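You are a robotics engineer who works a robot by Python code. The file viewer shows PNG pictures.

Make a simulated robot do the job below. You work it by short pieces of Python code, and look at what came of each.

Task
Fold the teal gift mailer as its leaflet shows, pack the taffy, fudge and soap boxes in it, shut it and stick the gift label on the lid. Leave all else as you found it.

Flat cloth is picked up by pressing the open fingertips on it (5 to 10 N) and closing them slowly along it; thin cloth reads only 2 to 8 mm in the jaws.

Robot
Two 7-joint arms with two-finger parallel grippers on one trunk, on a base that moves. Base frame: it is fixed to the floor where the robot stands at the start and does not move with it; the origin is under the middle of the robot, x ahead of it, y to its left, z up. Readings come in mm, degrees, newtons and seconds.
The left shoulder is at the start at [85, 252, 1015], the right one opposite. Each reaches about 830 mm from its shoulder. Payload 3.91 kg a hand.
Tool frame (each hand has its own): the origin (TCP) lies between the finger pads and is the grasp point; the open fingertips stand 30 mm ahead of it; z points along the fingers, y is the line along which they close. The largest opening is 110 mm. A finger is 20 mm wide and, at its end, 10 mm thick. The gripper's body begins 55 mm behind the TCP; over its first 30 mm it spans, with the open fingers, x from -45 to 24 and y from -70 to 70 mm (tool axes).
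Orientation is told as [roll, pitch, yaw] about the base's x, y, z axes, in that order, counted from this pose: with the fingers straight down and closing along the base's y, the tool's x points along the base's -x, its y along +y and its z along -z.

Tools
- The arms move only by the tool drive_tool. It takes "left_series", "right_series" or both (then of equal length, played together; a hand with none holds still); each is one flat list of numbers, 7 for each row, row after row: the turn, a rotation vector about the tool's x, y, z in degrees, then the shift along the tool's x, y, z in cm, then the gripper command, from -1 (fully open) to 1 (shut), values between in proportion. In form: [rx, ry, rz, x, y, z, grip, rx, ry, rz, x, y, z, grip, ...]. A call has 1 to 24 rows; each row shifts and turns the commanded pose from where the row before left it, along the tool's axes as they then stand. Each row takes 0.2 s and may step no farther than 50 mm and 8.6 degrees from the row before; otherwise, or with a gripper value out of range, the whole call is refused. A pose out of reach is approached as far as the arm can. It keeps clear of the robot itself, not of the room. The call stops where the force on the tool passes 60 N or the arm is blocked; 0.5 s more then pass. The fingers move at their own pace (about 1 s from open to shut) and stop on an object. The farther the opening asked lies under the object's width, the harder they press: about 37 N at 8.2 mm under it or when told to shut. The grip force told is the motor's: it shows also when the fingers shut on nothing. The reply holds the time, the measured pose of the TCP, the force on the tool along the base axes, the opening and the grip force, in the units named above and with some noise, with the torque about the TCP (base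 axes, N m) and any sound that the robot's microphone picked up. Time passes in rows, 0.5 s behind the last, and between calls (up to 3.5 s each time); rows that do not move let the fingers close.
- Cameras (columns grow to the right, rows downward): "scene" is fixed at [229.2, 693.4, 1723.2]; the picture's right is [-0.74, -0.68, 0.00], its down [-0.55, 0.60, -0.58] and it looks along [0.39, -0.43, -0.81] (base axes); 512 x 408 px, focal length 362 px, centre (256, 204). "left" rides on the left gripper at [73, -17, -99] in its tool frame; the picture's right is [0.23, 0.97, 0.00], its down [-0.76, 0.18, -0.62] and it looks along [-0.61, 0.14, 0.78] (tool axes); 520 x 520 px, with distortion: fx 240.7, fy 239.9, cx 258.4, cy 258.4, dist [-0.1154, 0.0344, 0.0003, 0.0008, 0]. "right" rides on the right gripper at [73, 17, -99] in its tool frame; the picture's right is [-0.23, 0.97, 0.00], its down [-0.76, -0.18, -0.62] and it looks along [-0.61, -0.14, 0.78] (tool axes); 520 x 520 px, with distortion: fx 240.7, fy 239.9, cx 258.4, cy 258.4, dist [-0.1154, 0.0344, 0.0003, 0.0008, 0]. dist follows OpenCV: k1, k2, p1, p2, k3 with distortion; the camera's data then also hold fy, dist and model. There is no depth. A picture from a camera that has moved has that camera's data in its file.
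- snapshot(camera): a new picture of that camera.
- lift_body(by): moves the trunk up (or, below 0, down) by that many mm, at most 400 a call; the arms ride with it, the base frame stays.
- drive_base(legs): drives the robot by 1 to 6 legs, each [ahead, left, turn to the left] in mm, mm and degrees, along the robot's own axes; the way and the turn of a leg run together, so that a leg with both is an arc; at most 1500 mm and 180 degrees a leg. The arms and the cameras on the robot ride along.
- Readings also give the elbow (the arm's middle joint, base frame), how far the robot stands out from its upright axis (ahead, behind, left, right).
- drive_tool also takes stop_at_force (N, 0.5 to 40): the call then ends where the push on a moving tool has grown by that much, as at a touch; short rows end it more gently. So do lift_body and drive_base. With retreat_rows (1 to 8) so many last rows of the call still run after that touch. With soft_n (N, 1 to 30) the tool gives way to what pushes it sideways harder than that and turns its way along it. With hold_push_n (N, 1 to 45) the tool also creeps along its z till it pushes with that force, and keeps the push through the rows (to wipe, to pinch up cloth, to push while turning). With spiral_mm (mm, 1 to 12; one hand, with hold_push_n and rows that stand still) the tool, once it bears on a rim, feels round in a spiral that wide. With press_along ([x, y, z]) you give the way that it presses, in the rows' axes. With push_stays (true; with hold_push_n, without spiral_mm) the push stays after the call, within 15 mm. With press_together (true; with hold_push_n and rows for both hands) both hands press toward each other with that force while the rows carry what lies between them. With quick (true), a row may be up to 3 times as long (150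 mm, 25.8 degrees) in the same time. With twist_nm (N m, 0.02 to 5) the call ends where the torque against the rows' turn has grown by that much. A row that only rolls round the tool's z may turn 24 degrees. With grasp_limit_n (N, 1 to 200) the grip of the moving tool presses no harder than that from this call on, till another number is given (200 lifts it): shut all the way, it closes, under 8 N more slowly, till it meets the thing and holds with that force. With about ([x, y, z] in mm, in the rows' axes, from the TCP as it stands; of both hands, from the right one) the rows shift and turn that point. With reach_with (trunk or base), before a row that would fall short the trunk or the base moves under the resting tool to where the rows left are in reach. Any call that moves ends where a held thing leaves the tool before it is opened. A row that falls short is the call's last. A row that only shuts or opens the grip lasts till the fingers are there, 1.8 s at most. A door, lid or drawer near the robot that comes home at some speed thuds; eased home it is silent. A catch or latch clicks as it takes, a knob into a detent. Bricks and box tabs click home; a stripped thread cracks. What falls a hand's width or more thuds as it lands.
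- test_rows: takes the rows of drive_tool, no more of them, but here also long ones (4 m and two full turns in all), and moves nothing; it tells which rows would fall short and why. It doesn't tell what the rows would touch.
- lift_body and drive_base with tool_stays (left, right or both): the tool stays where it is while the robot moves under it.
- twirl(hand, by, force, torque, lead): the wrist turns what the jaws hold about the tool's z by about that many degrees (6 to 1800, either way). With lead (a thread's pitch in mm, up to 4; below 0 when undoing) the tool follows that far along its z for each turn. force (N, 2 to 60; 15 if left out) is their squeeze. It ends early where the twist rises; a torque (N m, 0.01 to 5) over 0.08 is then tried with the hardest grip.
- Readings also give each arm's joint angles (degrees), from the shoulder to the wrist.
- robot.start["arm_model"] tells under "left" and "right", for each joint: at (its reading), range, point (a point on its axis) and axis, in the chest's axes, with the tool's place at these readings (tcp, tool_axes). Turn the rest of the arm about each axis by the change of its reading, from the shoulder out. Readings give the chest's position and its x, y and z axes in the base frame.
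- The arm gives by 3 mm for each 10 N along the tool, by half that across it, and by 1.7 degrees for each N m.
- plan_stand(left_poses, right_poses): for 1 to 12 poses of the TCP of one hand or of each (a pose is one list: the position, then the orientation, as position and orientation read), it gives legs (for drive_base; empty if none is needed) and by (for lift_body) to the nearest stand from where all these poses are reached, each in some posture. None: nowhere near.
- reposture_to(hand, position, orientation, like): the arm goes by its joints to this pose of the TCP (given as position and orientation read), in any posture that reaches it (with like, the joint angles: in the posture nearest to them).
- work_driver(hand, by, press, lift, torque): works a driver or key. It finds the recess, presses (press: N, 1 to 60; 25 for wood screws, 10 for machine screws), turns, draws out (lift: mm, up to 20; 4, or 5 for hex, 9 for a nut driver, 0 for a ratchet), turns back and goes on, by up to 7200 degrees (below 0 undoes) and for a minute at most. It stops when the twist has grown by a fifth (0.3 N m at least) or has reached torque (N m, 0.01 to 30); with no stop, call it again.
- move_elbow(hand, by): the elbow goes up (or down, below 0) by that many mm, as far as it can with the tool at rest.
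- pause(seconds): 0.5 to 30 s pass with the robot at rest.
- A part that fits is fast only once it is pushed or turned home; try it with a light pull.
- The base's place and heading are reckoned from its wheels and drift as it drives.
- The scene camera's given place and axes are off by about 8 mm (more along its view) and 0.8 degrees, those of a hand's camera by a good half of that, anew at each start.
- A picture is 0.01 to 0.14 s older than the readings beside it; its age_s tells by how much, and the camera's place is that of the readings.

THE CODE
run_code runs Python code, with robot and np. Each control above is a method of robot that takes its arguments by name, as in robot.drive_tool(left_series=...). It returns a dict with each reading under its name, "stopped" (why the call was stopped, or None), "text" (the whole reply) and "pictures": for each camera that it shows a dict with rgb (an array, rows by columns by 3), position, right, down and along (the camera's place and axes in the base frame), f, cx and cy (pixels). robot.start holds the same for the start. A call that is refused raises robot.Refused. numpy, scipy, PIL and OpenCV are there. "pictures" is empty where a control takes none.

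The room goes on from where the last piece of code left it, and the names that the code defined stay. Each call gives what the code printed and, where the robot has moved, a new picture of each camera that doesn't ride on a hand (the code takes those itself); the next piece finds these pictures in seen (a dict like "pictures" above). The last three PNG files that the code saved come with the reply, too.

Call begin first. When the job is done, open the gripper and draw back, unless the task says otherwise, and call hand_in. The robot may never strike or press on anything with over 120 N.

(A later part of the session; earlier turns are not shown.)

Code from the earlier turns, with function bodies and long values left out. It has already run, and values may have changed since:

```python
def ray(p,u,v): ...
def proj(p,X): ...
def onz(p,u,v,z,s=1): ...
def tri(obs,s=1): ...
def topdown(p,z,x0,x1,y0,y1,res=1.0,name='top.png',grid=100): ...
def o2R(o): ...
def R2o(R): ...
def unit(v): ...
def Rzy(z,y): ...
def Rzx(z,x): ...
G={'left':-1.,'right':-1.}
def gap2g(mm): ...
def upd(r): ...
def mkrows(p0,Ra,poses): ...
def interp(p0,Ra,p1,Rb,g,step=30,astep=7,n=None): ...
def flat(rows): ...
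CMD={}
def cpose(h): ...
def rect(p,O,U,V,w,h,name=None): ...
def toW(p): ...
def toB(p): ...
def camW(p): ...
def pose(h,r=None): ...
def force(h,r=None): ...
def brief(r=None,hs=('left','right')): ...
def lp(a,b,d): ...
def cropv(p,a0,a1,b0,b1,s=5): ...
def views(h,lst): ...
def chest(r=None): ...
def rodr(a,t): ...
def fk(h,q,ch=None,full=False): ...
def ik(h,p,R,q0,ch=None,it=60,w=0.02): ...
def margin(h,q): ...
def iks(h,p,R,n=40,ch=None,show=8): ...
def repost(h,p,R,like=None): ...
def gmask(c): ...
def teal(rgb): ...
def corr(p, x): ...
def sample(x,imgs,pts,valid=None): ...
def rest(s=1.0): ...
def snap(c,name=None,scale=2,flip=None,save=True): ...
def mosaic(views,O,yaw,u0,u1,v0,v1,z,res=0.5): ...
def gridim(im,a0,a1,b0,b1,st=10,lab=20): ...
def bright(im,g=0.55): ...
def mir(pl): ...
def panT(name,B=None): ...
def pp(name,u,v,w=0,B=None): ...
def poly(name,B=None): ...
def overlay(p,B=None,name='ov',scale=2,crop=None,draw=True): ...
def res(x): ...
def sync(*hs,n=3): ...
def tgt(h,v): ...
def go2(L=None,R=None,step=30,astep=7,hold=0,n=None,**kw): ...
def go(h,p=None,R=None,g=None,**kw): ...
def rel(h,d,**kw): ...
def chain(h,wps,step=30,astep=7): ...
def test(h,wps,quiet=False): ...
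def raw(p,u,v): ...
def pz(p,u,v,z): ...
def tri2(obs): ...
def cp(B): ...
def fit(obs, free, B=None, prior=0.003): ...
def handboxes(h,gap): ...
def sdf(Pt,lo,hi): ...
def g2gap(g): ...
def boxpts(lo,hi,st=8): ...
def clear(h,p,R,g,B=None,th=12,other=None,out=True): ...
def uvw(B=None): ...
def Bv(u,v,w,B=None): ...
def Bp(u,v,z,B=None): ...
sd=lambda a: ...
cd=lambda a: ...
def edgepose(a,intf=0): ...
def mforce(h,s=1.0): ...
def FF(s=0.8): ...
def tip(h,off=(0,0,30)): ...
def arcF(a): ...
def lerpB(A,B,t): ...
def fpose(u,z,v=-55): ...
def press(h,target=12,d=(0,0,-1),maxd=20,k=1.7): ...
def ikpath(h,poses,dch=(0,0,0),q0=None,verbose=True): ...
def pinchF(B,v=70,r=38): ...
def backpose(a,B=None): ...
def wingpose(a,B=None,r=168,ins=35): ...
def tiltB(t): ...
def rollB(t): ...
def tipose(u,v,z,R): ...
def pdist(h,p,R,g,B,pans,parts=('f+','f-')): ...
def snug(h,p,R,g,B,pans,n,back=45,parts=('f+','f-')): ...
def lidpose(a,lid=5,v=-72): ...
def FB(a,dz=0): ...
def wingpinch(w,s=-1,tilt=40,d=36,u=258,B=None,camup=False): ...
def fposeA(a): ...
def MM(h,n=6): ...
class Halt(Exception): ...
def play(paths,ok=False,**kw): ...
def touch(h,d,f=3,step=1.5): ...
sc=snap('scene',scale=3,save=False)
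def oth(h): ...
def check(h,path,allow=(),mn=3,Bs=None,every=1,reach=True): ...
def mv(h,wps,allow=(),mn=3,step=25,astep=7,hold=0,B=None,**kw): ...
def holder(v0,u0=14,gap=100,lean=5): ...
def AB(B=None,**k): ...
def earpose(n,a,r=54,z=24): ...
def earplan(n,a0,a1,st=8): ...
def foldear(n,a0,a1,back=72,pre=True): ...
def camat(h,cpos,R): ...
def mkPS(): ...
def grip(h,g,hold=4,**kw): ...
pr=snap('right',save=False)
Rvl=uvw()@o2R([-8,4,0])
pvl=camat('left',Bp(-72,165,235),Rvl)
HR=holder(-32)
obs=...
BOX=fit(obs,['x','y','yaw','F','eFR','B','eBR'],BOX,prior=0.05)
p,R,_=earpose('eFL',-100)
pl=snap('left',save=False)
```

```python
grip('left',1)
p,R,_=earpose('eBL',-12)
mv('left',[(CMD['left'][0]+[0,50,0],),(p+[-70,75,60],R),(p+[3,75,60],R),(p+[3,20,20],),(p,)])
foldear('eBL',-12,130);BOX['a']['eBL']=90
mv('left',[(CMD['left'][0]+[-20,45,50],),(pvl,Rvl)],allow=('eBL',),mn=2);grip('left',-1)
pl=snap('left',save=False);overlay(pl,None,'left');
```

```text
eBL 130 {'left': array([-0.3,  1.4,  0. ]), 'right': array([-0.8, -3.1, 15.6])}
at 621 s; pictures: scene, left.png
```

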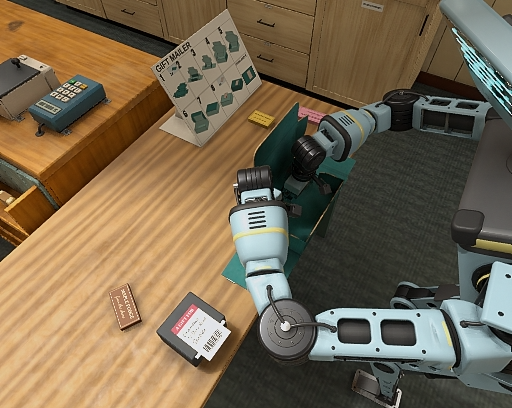

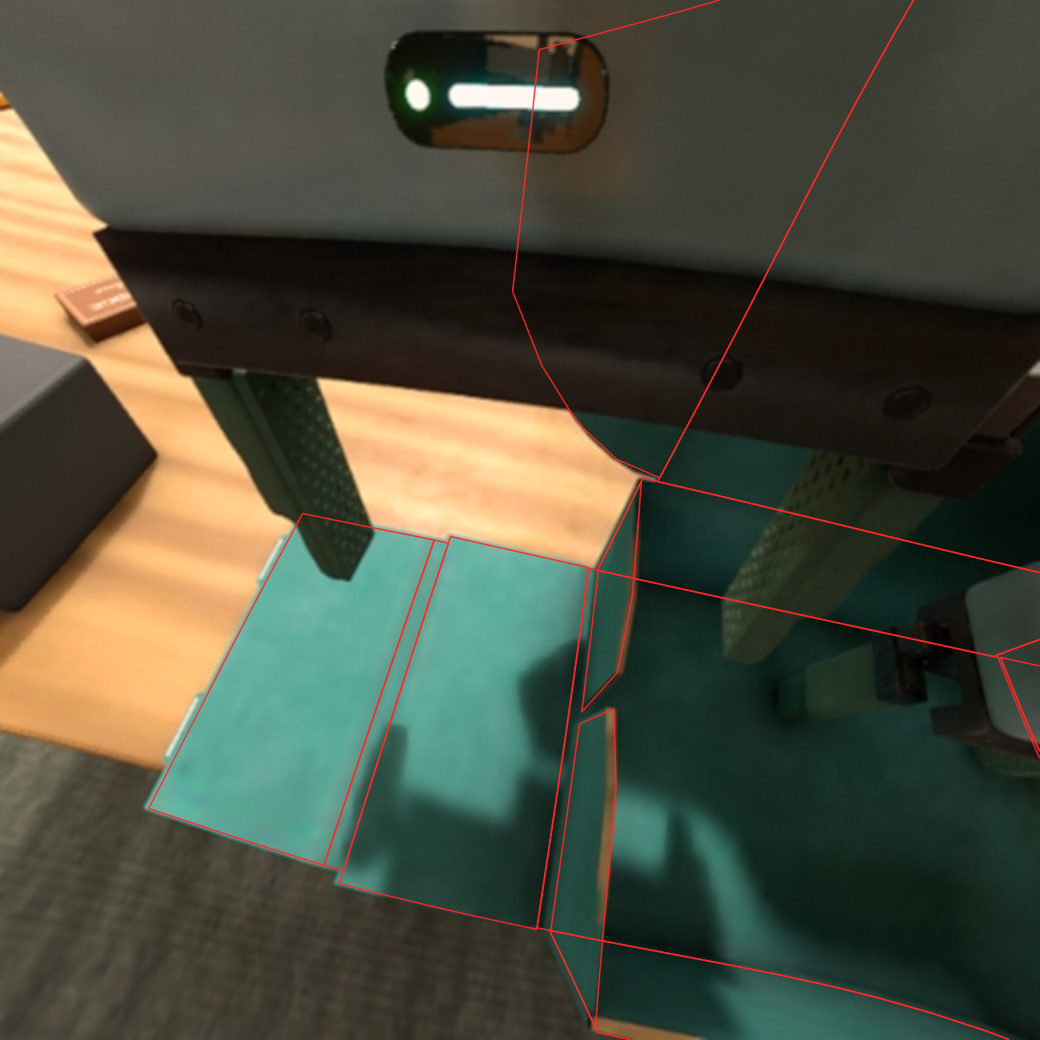

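```python
def sidepose(s,a,r=60):
    n='SL' if s==1 else 'SR';h='left' if s==1 else 'right'
    R=uvw()@o2R([0,-np.interp(a,[0,90],[48,42]),0]);C=AB(**{n:a});nn=panT(n,C)[0][:,2]
    ue=(-8-Bp(0,s*190,0)[0]);tu=np.interp(a,[0,16,36],[ue,ue,-56])
    p=pp(n,tu,s*(128.5+r),0,C)-R@np.array([-10,0,30])
    return snug(h,p,R,1,C,[n,'P'+n[1],'I'+n[1]],nn,back=60),R,1
for a in(0,10,20,35,50,70,90,94):
    p,R,g=sidepose(1,a);print(a,np.round(uvw().T@(p+R@[-10,0,30]-Bp(0,0,0))),end=' ');clear('left',p,R,1,AB(SL=a),other=oth('left'))
p0,R,_=sidepose(1,0)
test('left',[(p0+[-35,0,110],o2R([0,-15,0])),(p0+[-35,0,20],o2R([0,-35,0])),(p0+[-20,0,-6],R),(p0+[0,0,-6],R)]+[sidepose(1,a) for a in(20,50,90)])
print(pz(pl,2,723,800),pz(pl,160,770,800))
```

```text
0 [-72. 188. -10.] l {'f+/SL': 0.0, 'f-/SL': 0.0, 'f+/PL': 8.1, 'f+/table': 5.8, 'f-/table': 6.0}
10 [-72. 190.  -1.] l {'f+/SL': 1.3, 'f-/SL': 0.1, 'f+/PL': 8.3, 'f+/table': 5.8, 'f-/table': 6.0}
20 [-69. 191.   5.] l {'f+/SL': 2.6, 'f-/SL': 0.1, 'f+/PL': 8.6, 'f+/IL': 11.5, 'f+/table': 6.0, 'f-/table': 6.0}
35 [-57. 195.  11.] l {'body/F': 11.7, 'f+/SL': 6.1, 'f-/SL': 0.1, 'f+/PL': 9.1, 'f-/PL': 8.8, 'f+/table': 3.5, 'f-/table': 3.5}
50 [-56. 190.  28.] l {'f+/SL': 10.2, 'f-/SL': 0.1, 'f+/PL': 11.2, 'f-/PL': 5.8, 'f+/IL': 11.5, 'f-/IL': 10.1}
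70 [-56. 170.  50.] l {'f-/SL': 0.1, 'f-/PL': 0.3, 'f-/IL': 4.4, 'body/IL': 11.2}
90 [-56. 144.  62.] l {'f-/F': 5.0, 'f-/eFL': 4.8, 'f-/SL': 0.0, 'f-/PL': 0.0, 'f-/IL': 0.2, 'body/IL': 9.4}
94 [-56. 139.  62.] l {'f-/F': 0.2, 'f-/eFL': -0.1, 'f-/SL': 0.1, 'f-/PL': 0.6, 'f-/IL': 1.2, 'body/IL': 9.4}
left every row is in reach
[  6.5 388.5 800. ] [  3.9 313.6 800. ]
at 621 s; pictures: scene
```

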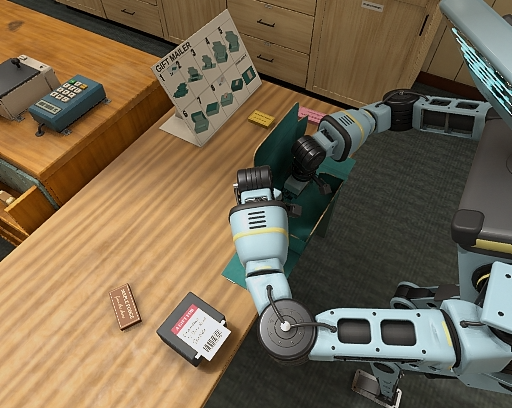

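```python
grip('left',1)
mv('left',[(p0+[-35,0,110],o2R([0,-15,0])),(p0+[-35,0,20],o2R([0,-35,0])),(p0+[-20,0,-6],R)]);mv('left',[(p0+[0,0,-6],R)],mn=2,step=7);print(FF())
def raiseside(s,a0,a1,st=5):
    h='left' if s==1 else 'right';n='SL' if s==1 else 'SR';As=list(np.arange(a0,a1,st))+[a1]
    path=[sidepose(s,a) for a in As];check(h,path,['f+/'+k+n[1] for k in 'SPI']+['f-/'+k+n[1] for k in 'SPI']+['f-/eF','f+/eF','f-/F','f+/F'],mn=2,Bs=[AB(**{n:a}) for a in As])
    play({h:path});print(n,a1,FF())
raiseside(1,0,15);raiseside(1,20,45)
pl=snap('left',save=False);overlay(pl,AB(SL=45),'left');sc=snap('scene',scale=3,save=False);overlay(sc,AB(SL=45),scale=3,crop=(500,300,1200,950));
```

```text
{'left': array([ 0. ,  0.1, -0.2]), 'right': array([-1.6, -2.9, 14.4])}
SL 15 {'left': array([-1.4, -0.6, -2. ]), 'right': array([-0.8, -2.3, 14.1])}
CLEARANCE left {'f+/table': (1.7, 2), 'f-/table': (1.9, 2)}
Traceback (most recent call last):
  File "code86", line 8, in <module>
    raiseside(1,0,15);raiseside(1,20,45)
                      ~~~~~~~~~^^^^^^^^^
  File "code86", line 6, in raiseside
    path=[sidepose(s,a) for a in As];check(h,path,['f+/'+k+n[1] for k in 'SPI']+['f-/'+k+n[1] for k in 'SPI']+['f-/eF','f+/eF','f-/F','f+/F'],mn=2,Bs=[AB(**{n:a}) for a in As])
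                                     ~~~~~^^^^^^^^^^^^^^^^^^^^^^^^^^^^^^^^^^^^^^^^^^^^^^^^^^^^^^^^^^^^^^^^^^^^^^^^^^^^^^^^^^^^^^^^^^^^^^^^^^^^^^^^^^^^^^^^^^^^^^^^^^^^^^^^^^^^^^
  File "code69", line 16, in check
    if bad: print('CLEARANCE',h,bad);raise Halt()
                                     ^^^^^^^^^^^^
Halt
at 630 s; pictures: scene
```

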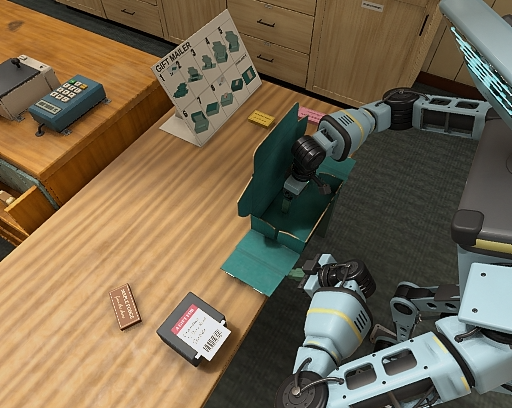

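```python
def raiseside(s,a0,a1,st=5):
    h='left' if s==1 else 'right';n='SL' if s==1 else 'SR';As=list(np.arange(a0,a1,st))+[a1]
    path=[sidepose(s,a) for a in As];check(h,path,['f+/'+k+n[1] for k in 'SPI']+['f-/'+k+n[1] for k in 'SPI']+['f-/eF','f+/eF','f-/F','f+/F'],mn=1,Bs=[AB(**{n:a}) for a in As])
    play({h:path});print(n,a1,FF())
raiseside(1,20,45)
pl=snap('left',save=False);overlay(pl,AB(SL=45),'left');sc=snap('scene',scale=3,save=False);overlay(sc,AB(SL=45),scale=3,crop=(500,300,1200,950));
```

```text
SL 45 {'left': array([-1.2, -0.5, -3.4]), 'right': array([ 3.9,  2. , 13.9])}
at 632 s; pictures: scene, left.png, ov.png
```

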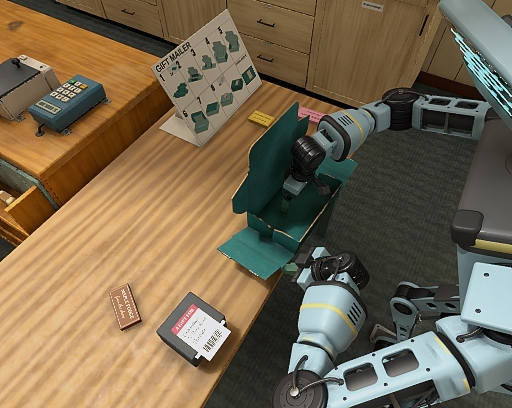

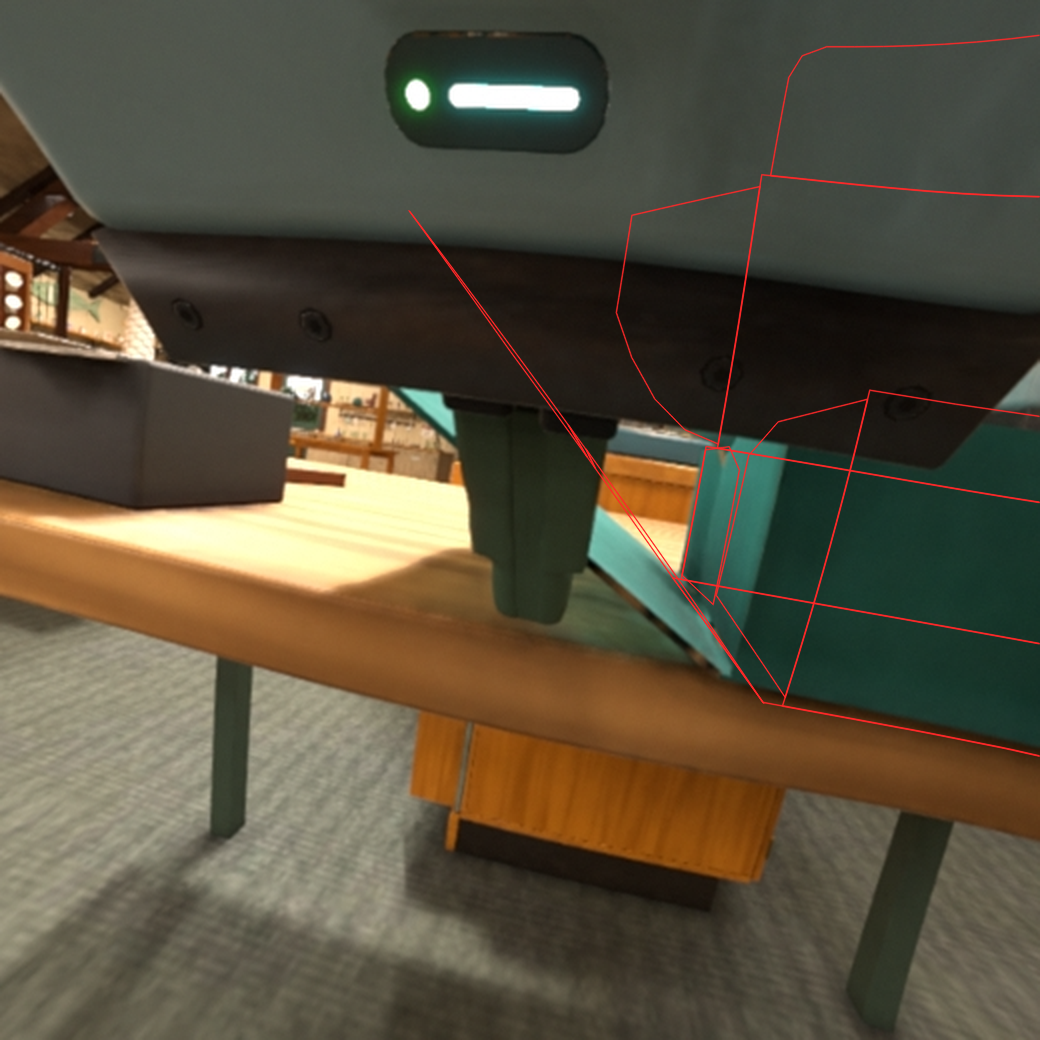

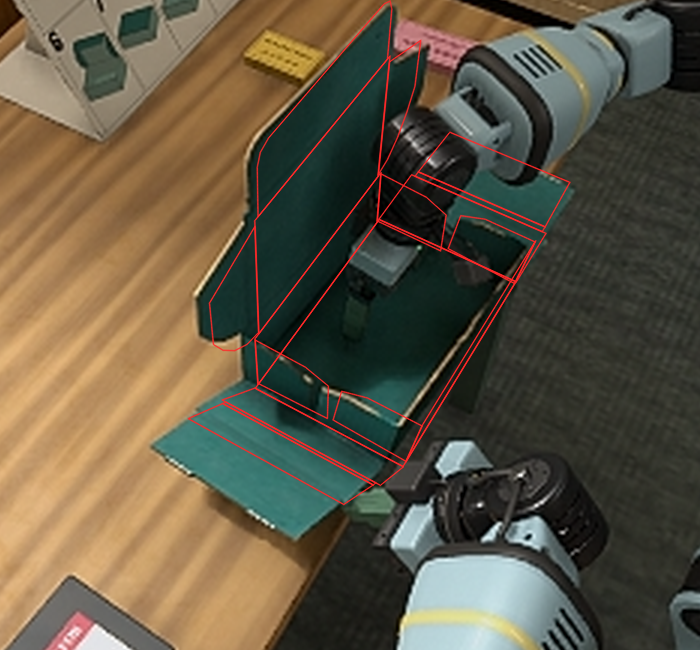

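```python
print(press('right',26))
pl=snap('left',save=False);sc=snap('scene',scale=3,save=False);pr=snap('right')
B=AB(SL=32);B['yaw']=-6;B['x']+=3
obs=[(sc,'IL',75.5,291,500+151,300+446),(sc,'IL',-75.5,291,500+295,300+538),(sc,'IR',-75.5,-291,500+573,300+190),(sc,'F',-160.5,123.5,500+402,300+424,0),(sc,'wL',289,187,500+197,300+296,0),(sc,'SL',82.5,207,500+197,300+411),(pl,'SL',-82.5,128.5,730,678,0)]
B=fit(obs,['x','y','yaw','SL','F','B'],B,prior=0.05)
overlay(pr,B,'right');overlay(pl,B,'left');overlay(sc,B,scale=3,crop=(500,300,1200,950));clear('left',*CMD['left'],1,B)
print(uvw(B).T@(CMD['left'][0]+CMD['left'][1]@[-10,0,30]-Bp(0,0,0,B)))
```

```text
(np.float64(25.309999999999995), 6.004705882352944)
{'x': 69.1, 'y': 18.3, 'yaw': -4.0, 'SL': 28.5, 'F': 84.3, 'B': 89.8} res [ 0.7  0.5  0.8  0.7  0.1 -1.2  0.6 -1.   0.6 -1.   1.  -1.3  0.7  0.7]
l {'f+/SL': 0.7, 'f-/SL': -2.3, 'f+/PL': 8.2, 'f+/table': 9.1, 'f-/table': 9.2}
[-74.5 188.1  22.3]
at 635 s; pictures: scene, right.png, left.png, ov.png
```

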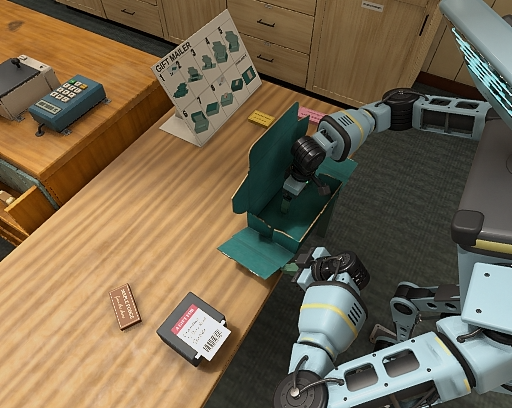

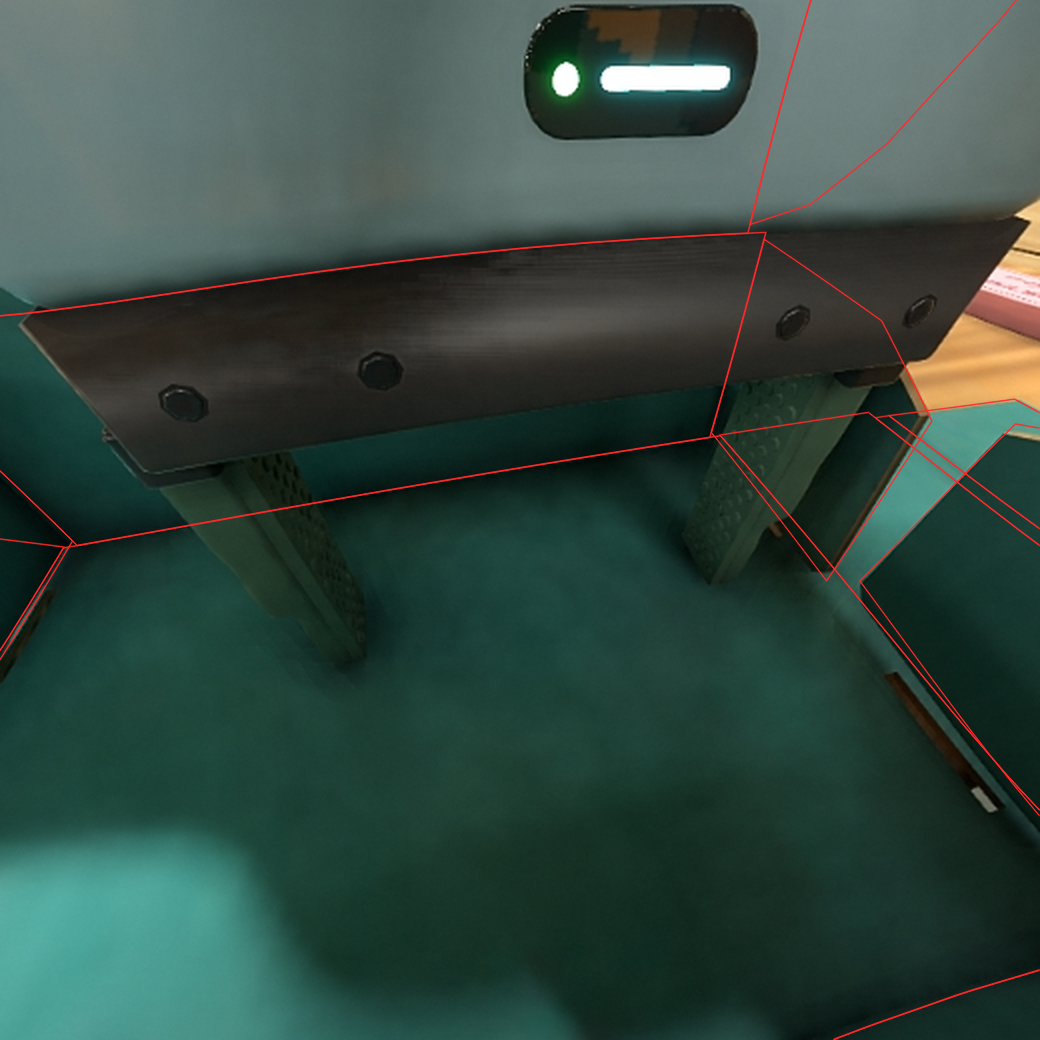

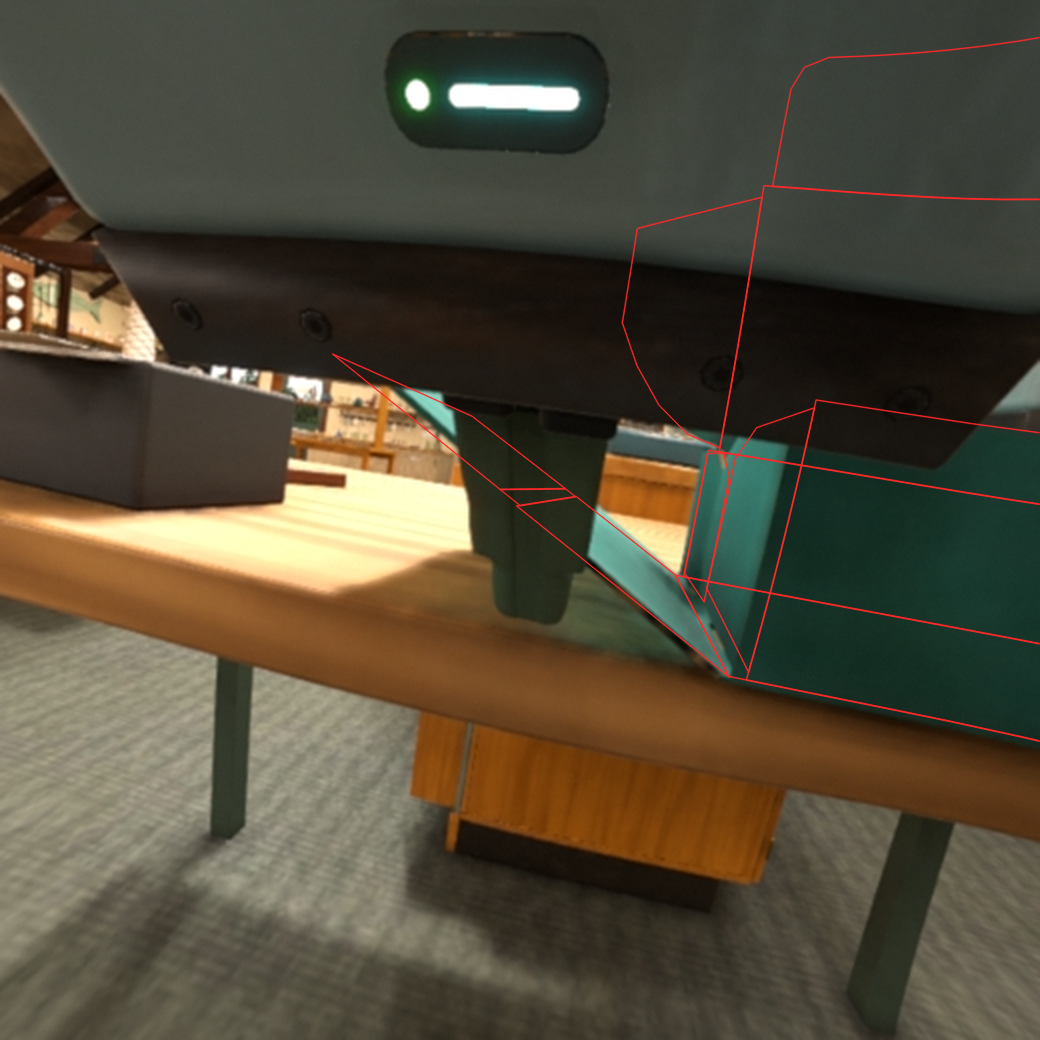

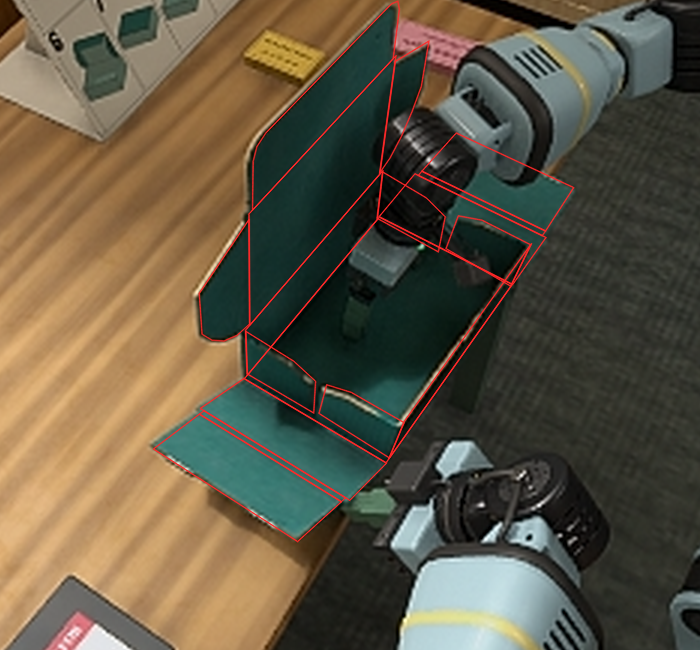

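```python
BOX=cp(B);BOX['a']['SL']=0
def arcabout(h,n,a0,a1,st=4,off=(-10,0,22)):
    # carry a finger point round hinge n, orientation kept
    p0,R=CMD[h];c0=p0+R@np.array(off,float);R0_,t0=panT(n,AB(**{n:a0}));loc=R0_.T@(c0-t0);out=[]
    for a in list(np.arange(a0+st,a1,st))+[a1]:
        R1,t1=panT(n,AB(**{n:a}));out.append((R1@loc+t1-R@np.array(off,float),R,G[h]))
    return out
path=arcabout('left','SL',29,72,off=(-10,-10,22));check('left',path,('f+/','f-/'),Bs=[AB(SL=a) for a in list(np.arange(33,72,4))+[72]])
play({'left':path[:5]});print(FF());play({'left':path[5:]});print(FF())
pl=snap('left',save=False);overlay(pl,AB(SL=72),'left');sc=snap('scene',scale=3,save=False);overlay(sc,AB(SL=72),scale=3,crop=(500,300,1200,950));
```

```text
{'left': array([-0.4,  1.6, -1.9]), 'right': array([ 3.7,  1.4, 24.5])}
{'left': array([-2.9,  2. , -1.2]), 'right': array([ 4.1,  1.2, 24.1])}
at 640 s; pictures: scene, left.png, ov.png
```

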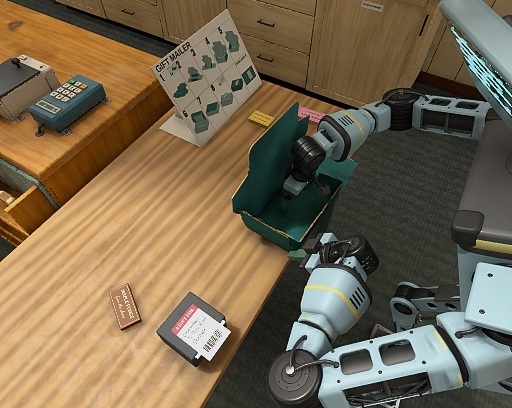

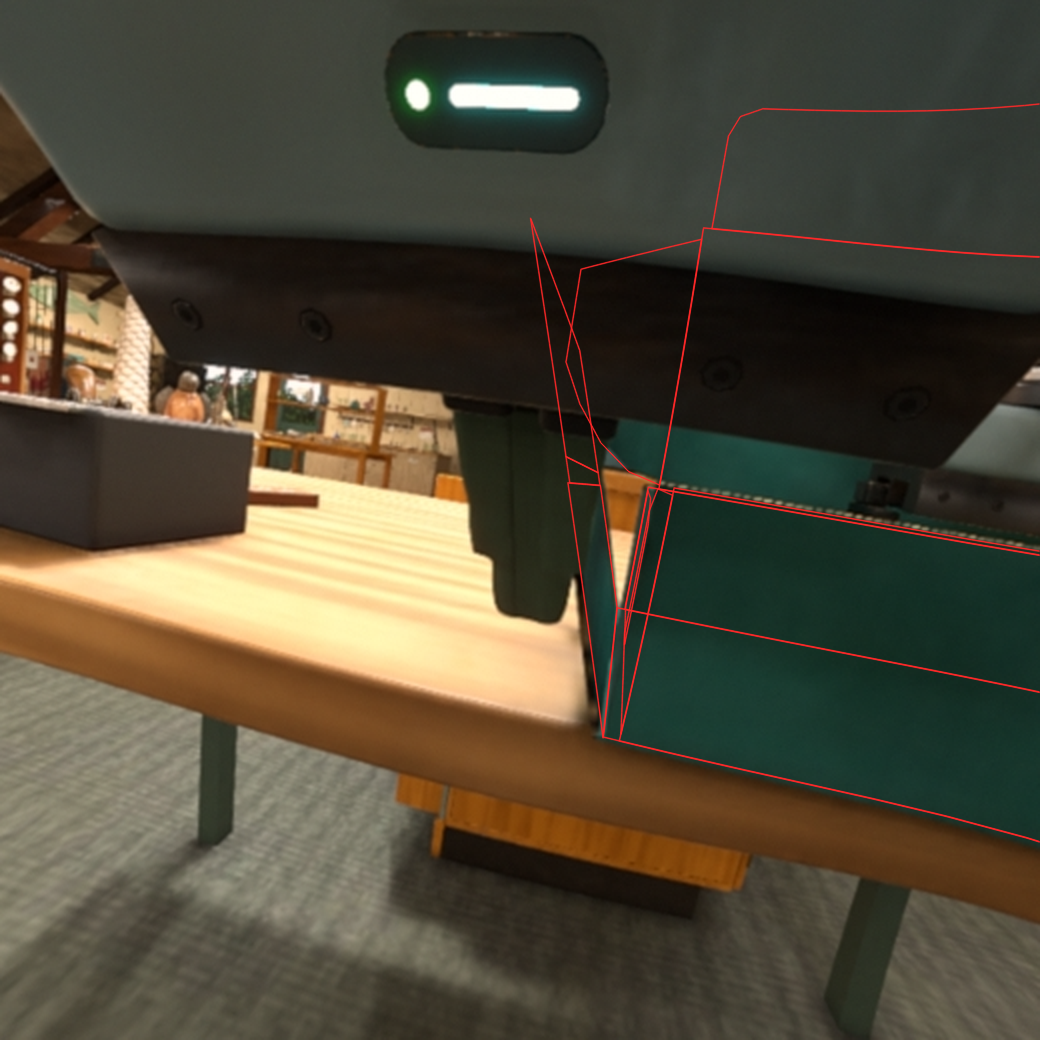

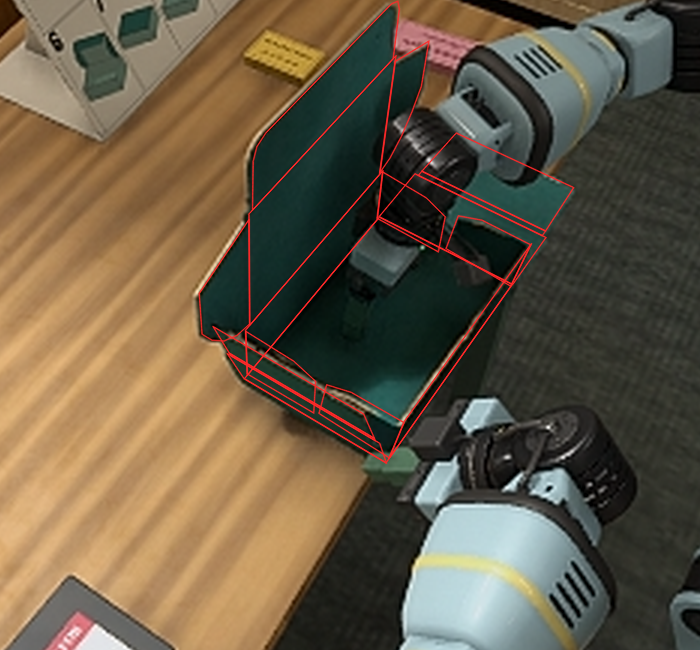

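```python
path=arcabout('left','SL',72,90,off=(-10,-10,22));play({'left':path});print(FF())
pl=snap('left',save=False);overlay(pl,AB(SL=88),'a')
path=arcabout('left','SL',90,46,st=-5,off=(-10,-10,22)) if False else None
p0,R=CMD['left'];off=np.array([-10,-10,22.]);R0_,t0=panT('SL',AB(SL=90));loc=R0_.T@(p0+R@off-t0)
play({'left':[(panT('SL',AB(SL=a))[0]@loc+panT('SL',AB(SL=a))[1]-R@off,R,1) for a in np.arange(85,40,-5)]});print(FF())
rel('left',[-35,0,0],step=15,hold=3)
pl=snap('left',save=False);overlay(pl,AB(SL=55),'left');sc=snap('scene',scale=3,save=False);overlay(sc,AB(SL=55),scale=3,crop=(500,300,1200,950));
```

```text
{'left': array([-1.9,  3.6,  0.2]), 'right': array([ 4.2,  0.7, 24.1])}
{'left': array([ 0.1, -0. ,  0. ]), 'right': array([ 3.8,  1.5, 24.3])}
at 646 s; pictures: scene, a.png, left.png, ov.png
```

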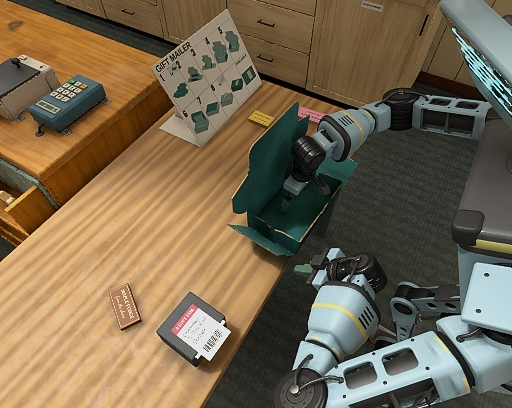

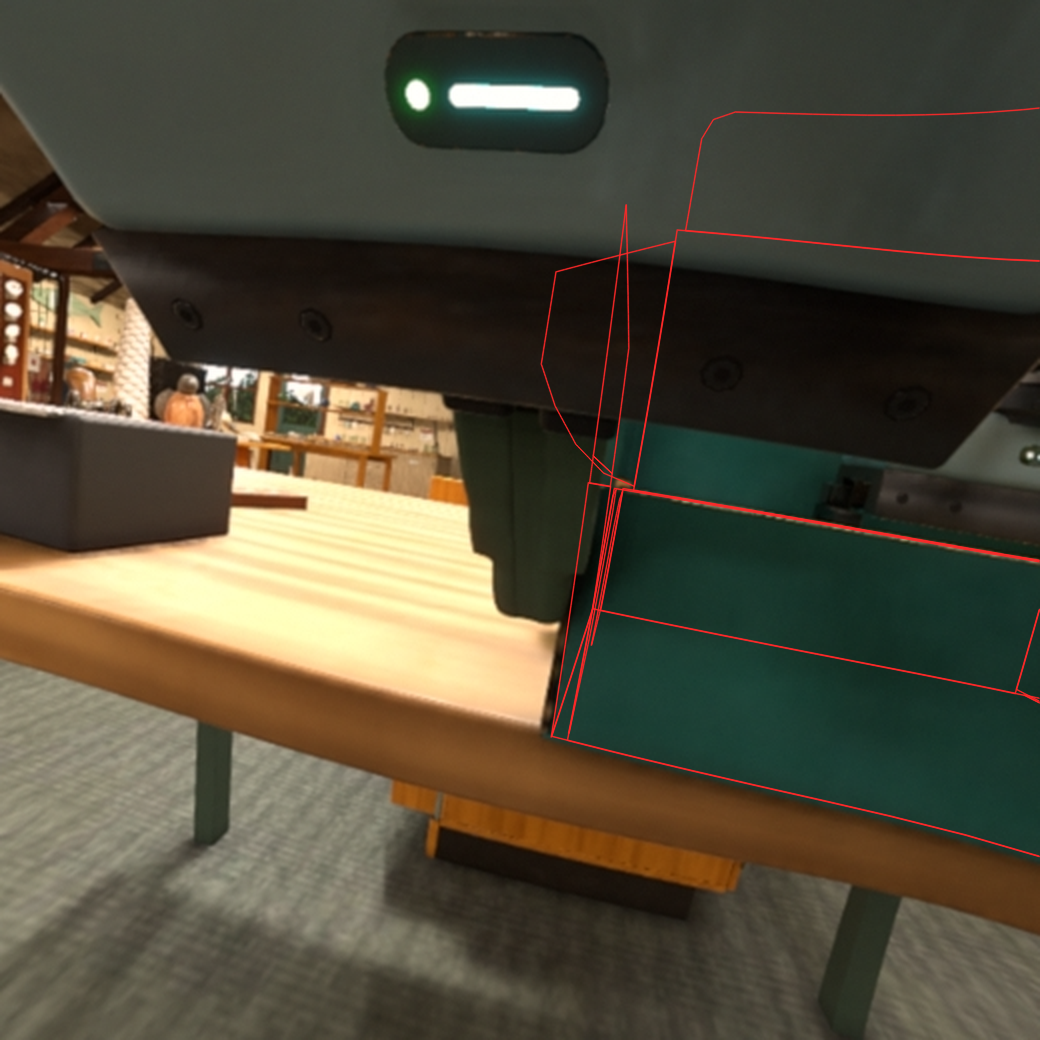

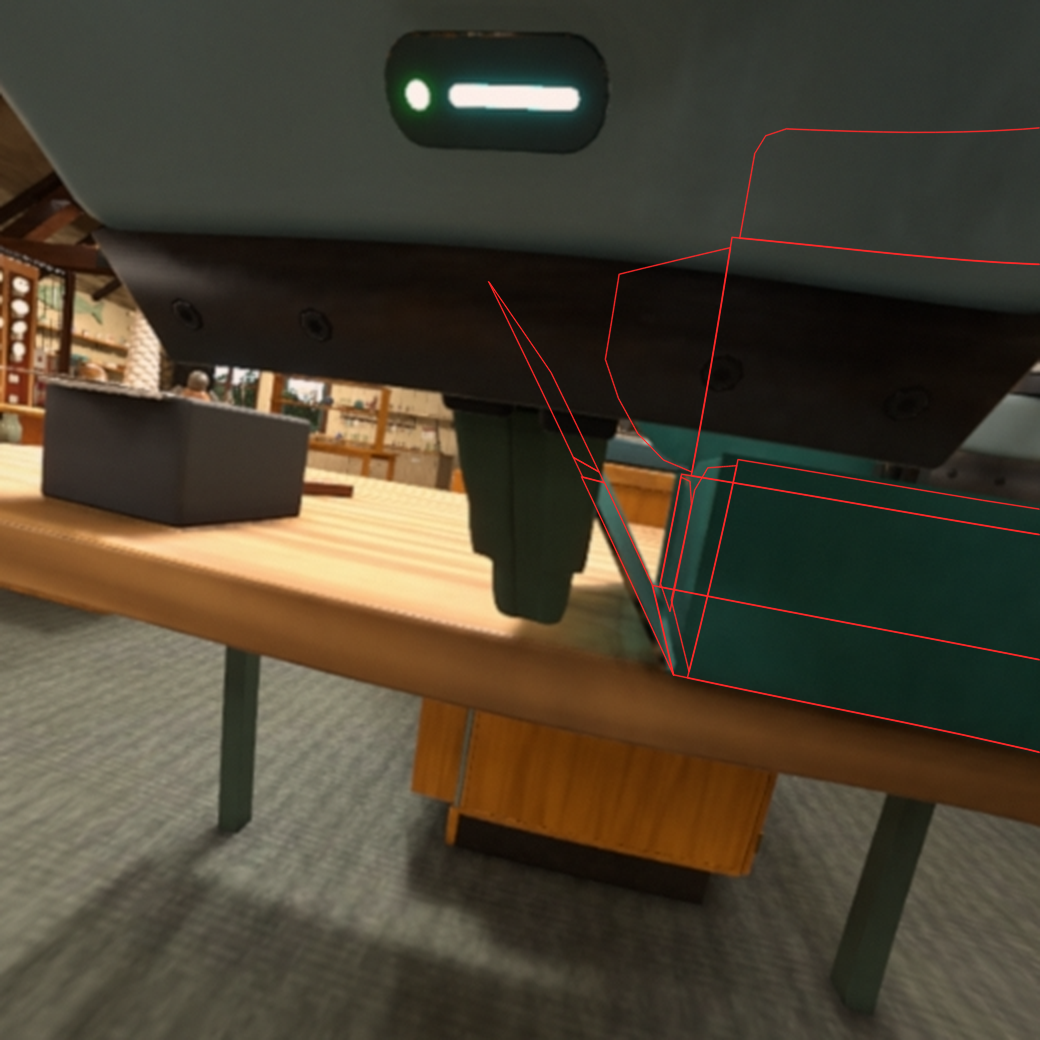

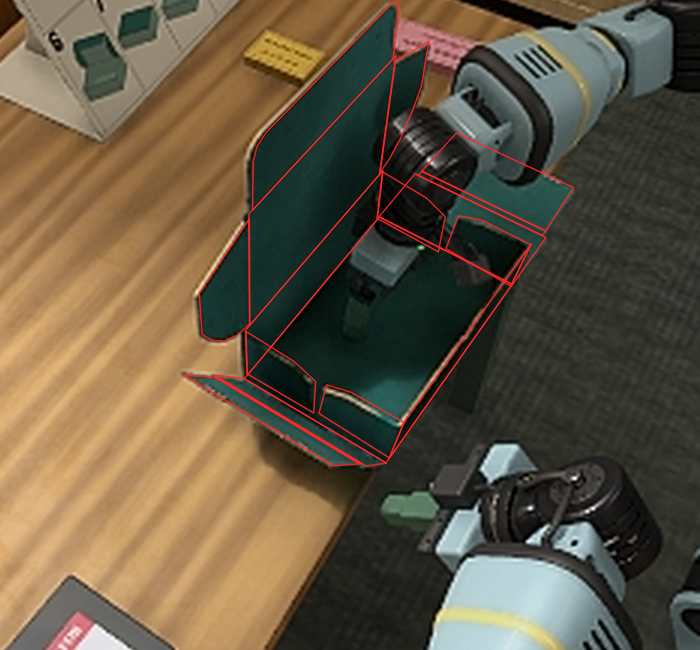

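```python
BOX['a']['SL']=55
rel('right',[0,0,20],n=4);mv('right',[(CMD['right'][0]+[0,0,85],),([-30,-200,960],o2R([0,-5,0]))],mn=2);grip('right',1,hold=1)
HL=holder(32)
mv('left',[([-80,215,930],o2R([0,-15,0])),([-40,200,1010],HL[1])]);grip('left',HL[2],hold=3)
mv('left',[(HL[0]+[0,0,140],),(HL[0]+[0,0,25],)]);mv('left',[(HL[0],)],allow=('/floor','/table'),step=8);print(press('left',25))
pl=snap('left',save=False);overlay(pl,None,'left');pr=snap('right',save=False);overlay(pr,None,'right');
```

```text
(np.float64(25.389999999999997), 13.371764705882354)
at 667 s; pictures: scene, left.png, right.png
```

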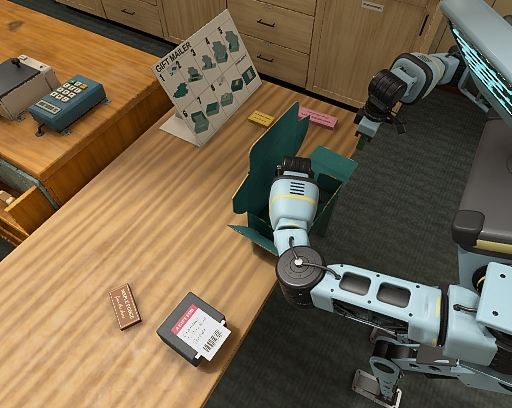

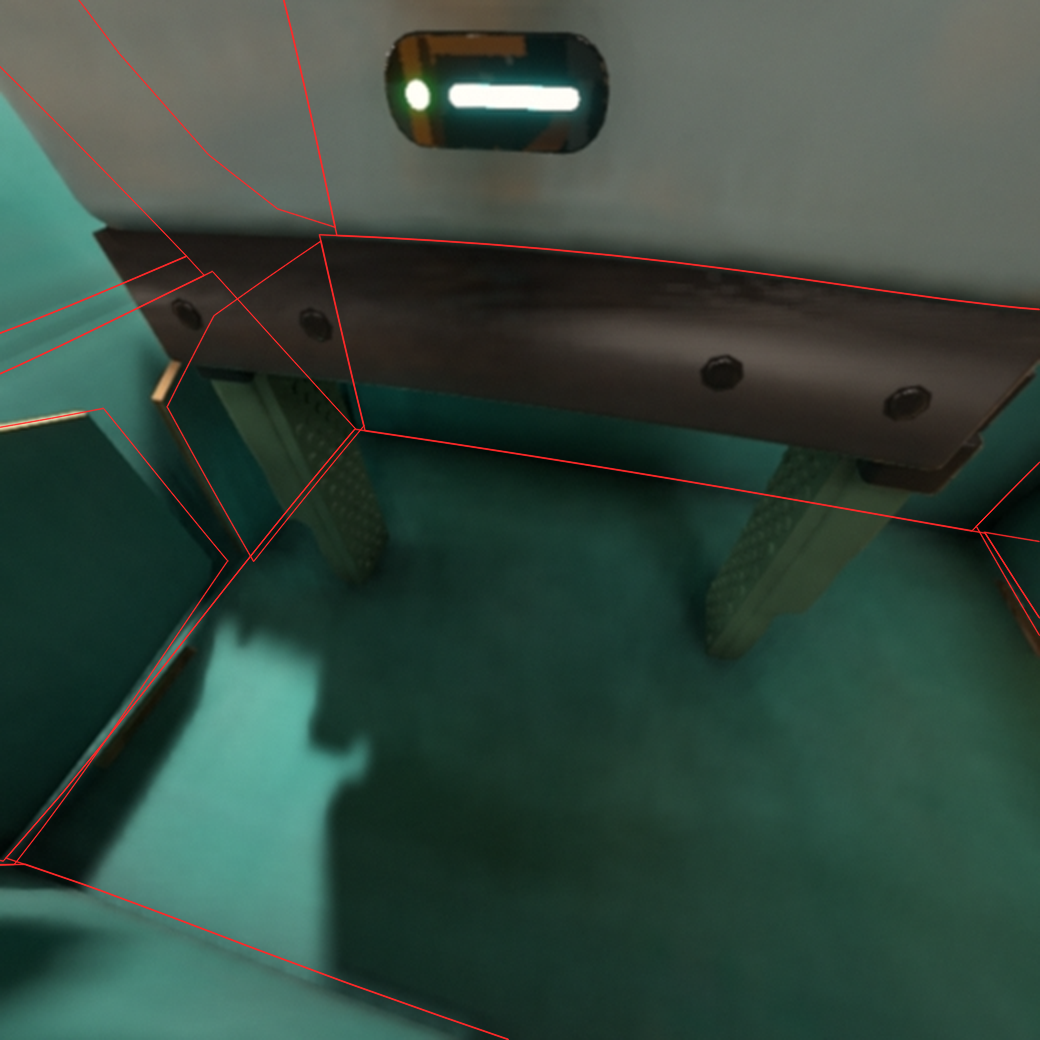

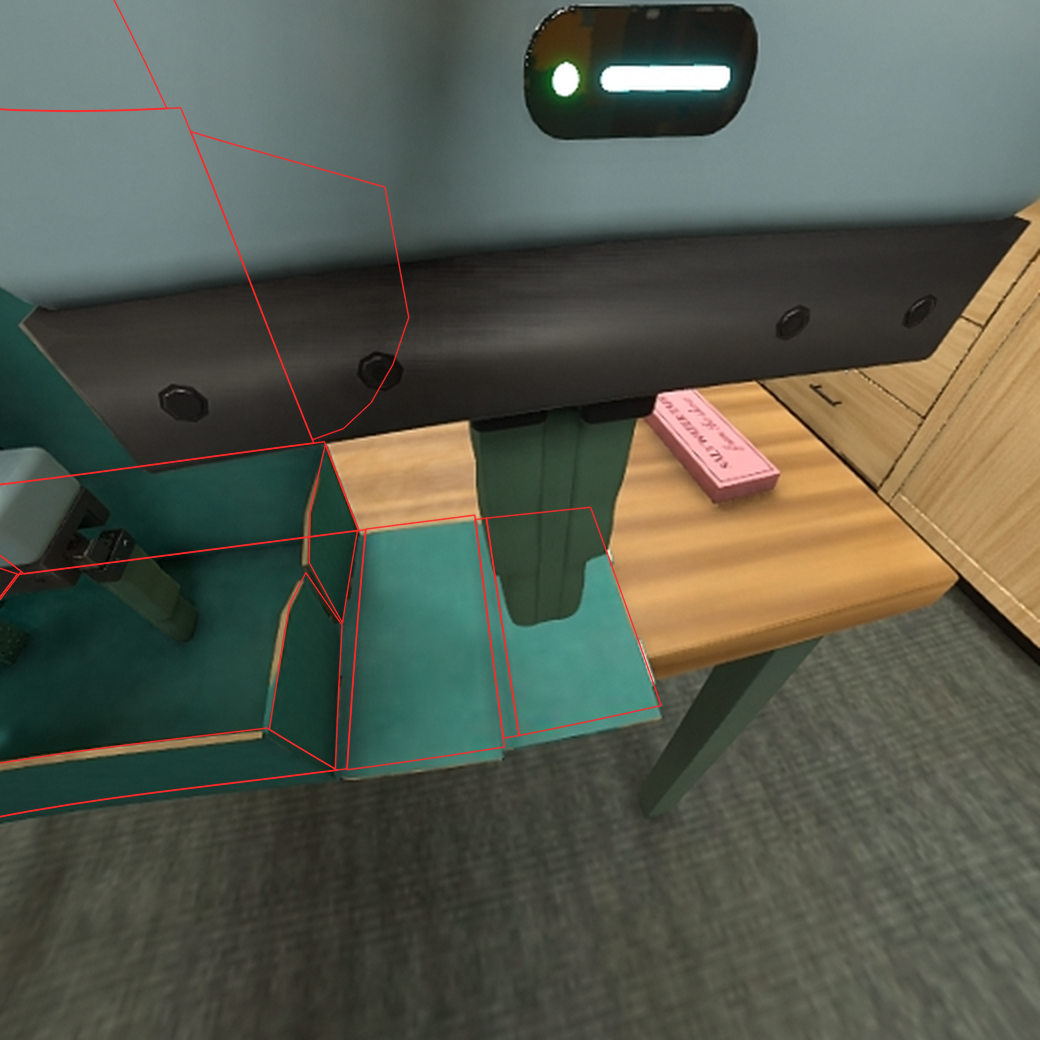

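```python
BOX=fit([(pr,'IR',-75.5,-291,660,717),(pr,'SR',-82.5,-207,503,756),(pr,'SR',82.5,-207,474,519),(pr,'F',-160.5,-123.5,263,734,0),(pl,'floor',-27,122,192,650),(pl,'floor',-60,122,100,765)],['x','y','yaw'],BOX,prior=0.3)
R=uvw()@o2R([0,-46,0]);ue=(-8-Bp(0,-190,0)[0])
p0=snug('right',pp('SR',ue,-188)-R@np.array([-10,0,30]),R,1,BOX,['SR'],np.array([0,0,1.]),back=50);print(ue,p0)
mv('right',[(p0+[-45,0,110],o2R([0,-10,0])),(p0+[-45,0,20],o2R([0,-30,0])),(p0+[-25,0,-6],R)]);mv('right',[(p0+[0,0,-6],R)],mn=2,step=7);print(FF())
R0_,t0=panT('SR');off=np.array([-10,10,30-(ue+82.5)/sd(46)]);loc=R0_.T@(p0+R@off-t0)
def sr(a):
    R1,t1=panT('SR',AB(SR=a));return R1@loc+t1-R@off,R,1
As=list(np.arange(0,89,4));path=[sr(a) for a in As];check('right',path,('f+/SR','f-/SR','f+/PR','f-/PR','f+/IR','f-/IR','f+/F','f+/eFR'),mn=1,Bs=[AB(SR=a) for a in As])
play({'right':path[:8]});print(FF());play({'right':path[8:13]});print(FF())
pr=snap('right',save=False);overlay(pr,AB(SR=48),'right');sc=snap('scene',scale=3,save=False);overlay(sc,AB(SR=48),scale=3,crop=(650,280,1250,850));
```

```text
{'x': 66.1, 'y': 19.5, 'yaw': -4.3} res [-0.7  1.8  0.5  0.6 -0.   0.5  1.2 -2.2  0.3  0.2 -1.1 -0.2]
-59.727054940149024 [ -36.1 -161.3  790.2]
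{'left': array([-2.4,  3.6, 25. ]), 'right': array([-0.1, -0.1,  0. ])}
{'left': array([-2. ,  3.5, 24.9]), 'right': array([-2.4, -0.9, -3.8])}
{'left': array([-2. ,  3.7, 25. ]), 'right': array([-2.1, -1.4, -3. ])}
at 677 s; pictures: scene, right.png, ov.png
```

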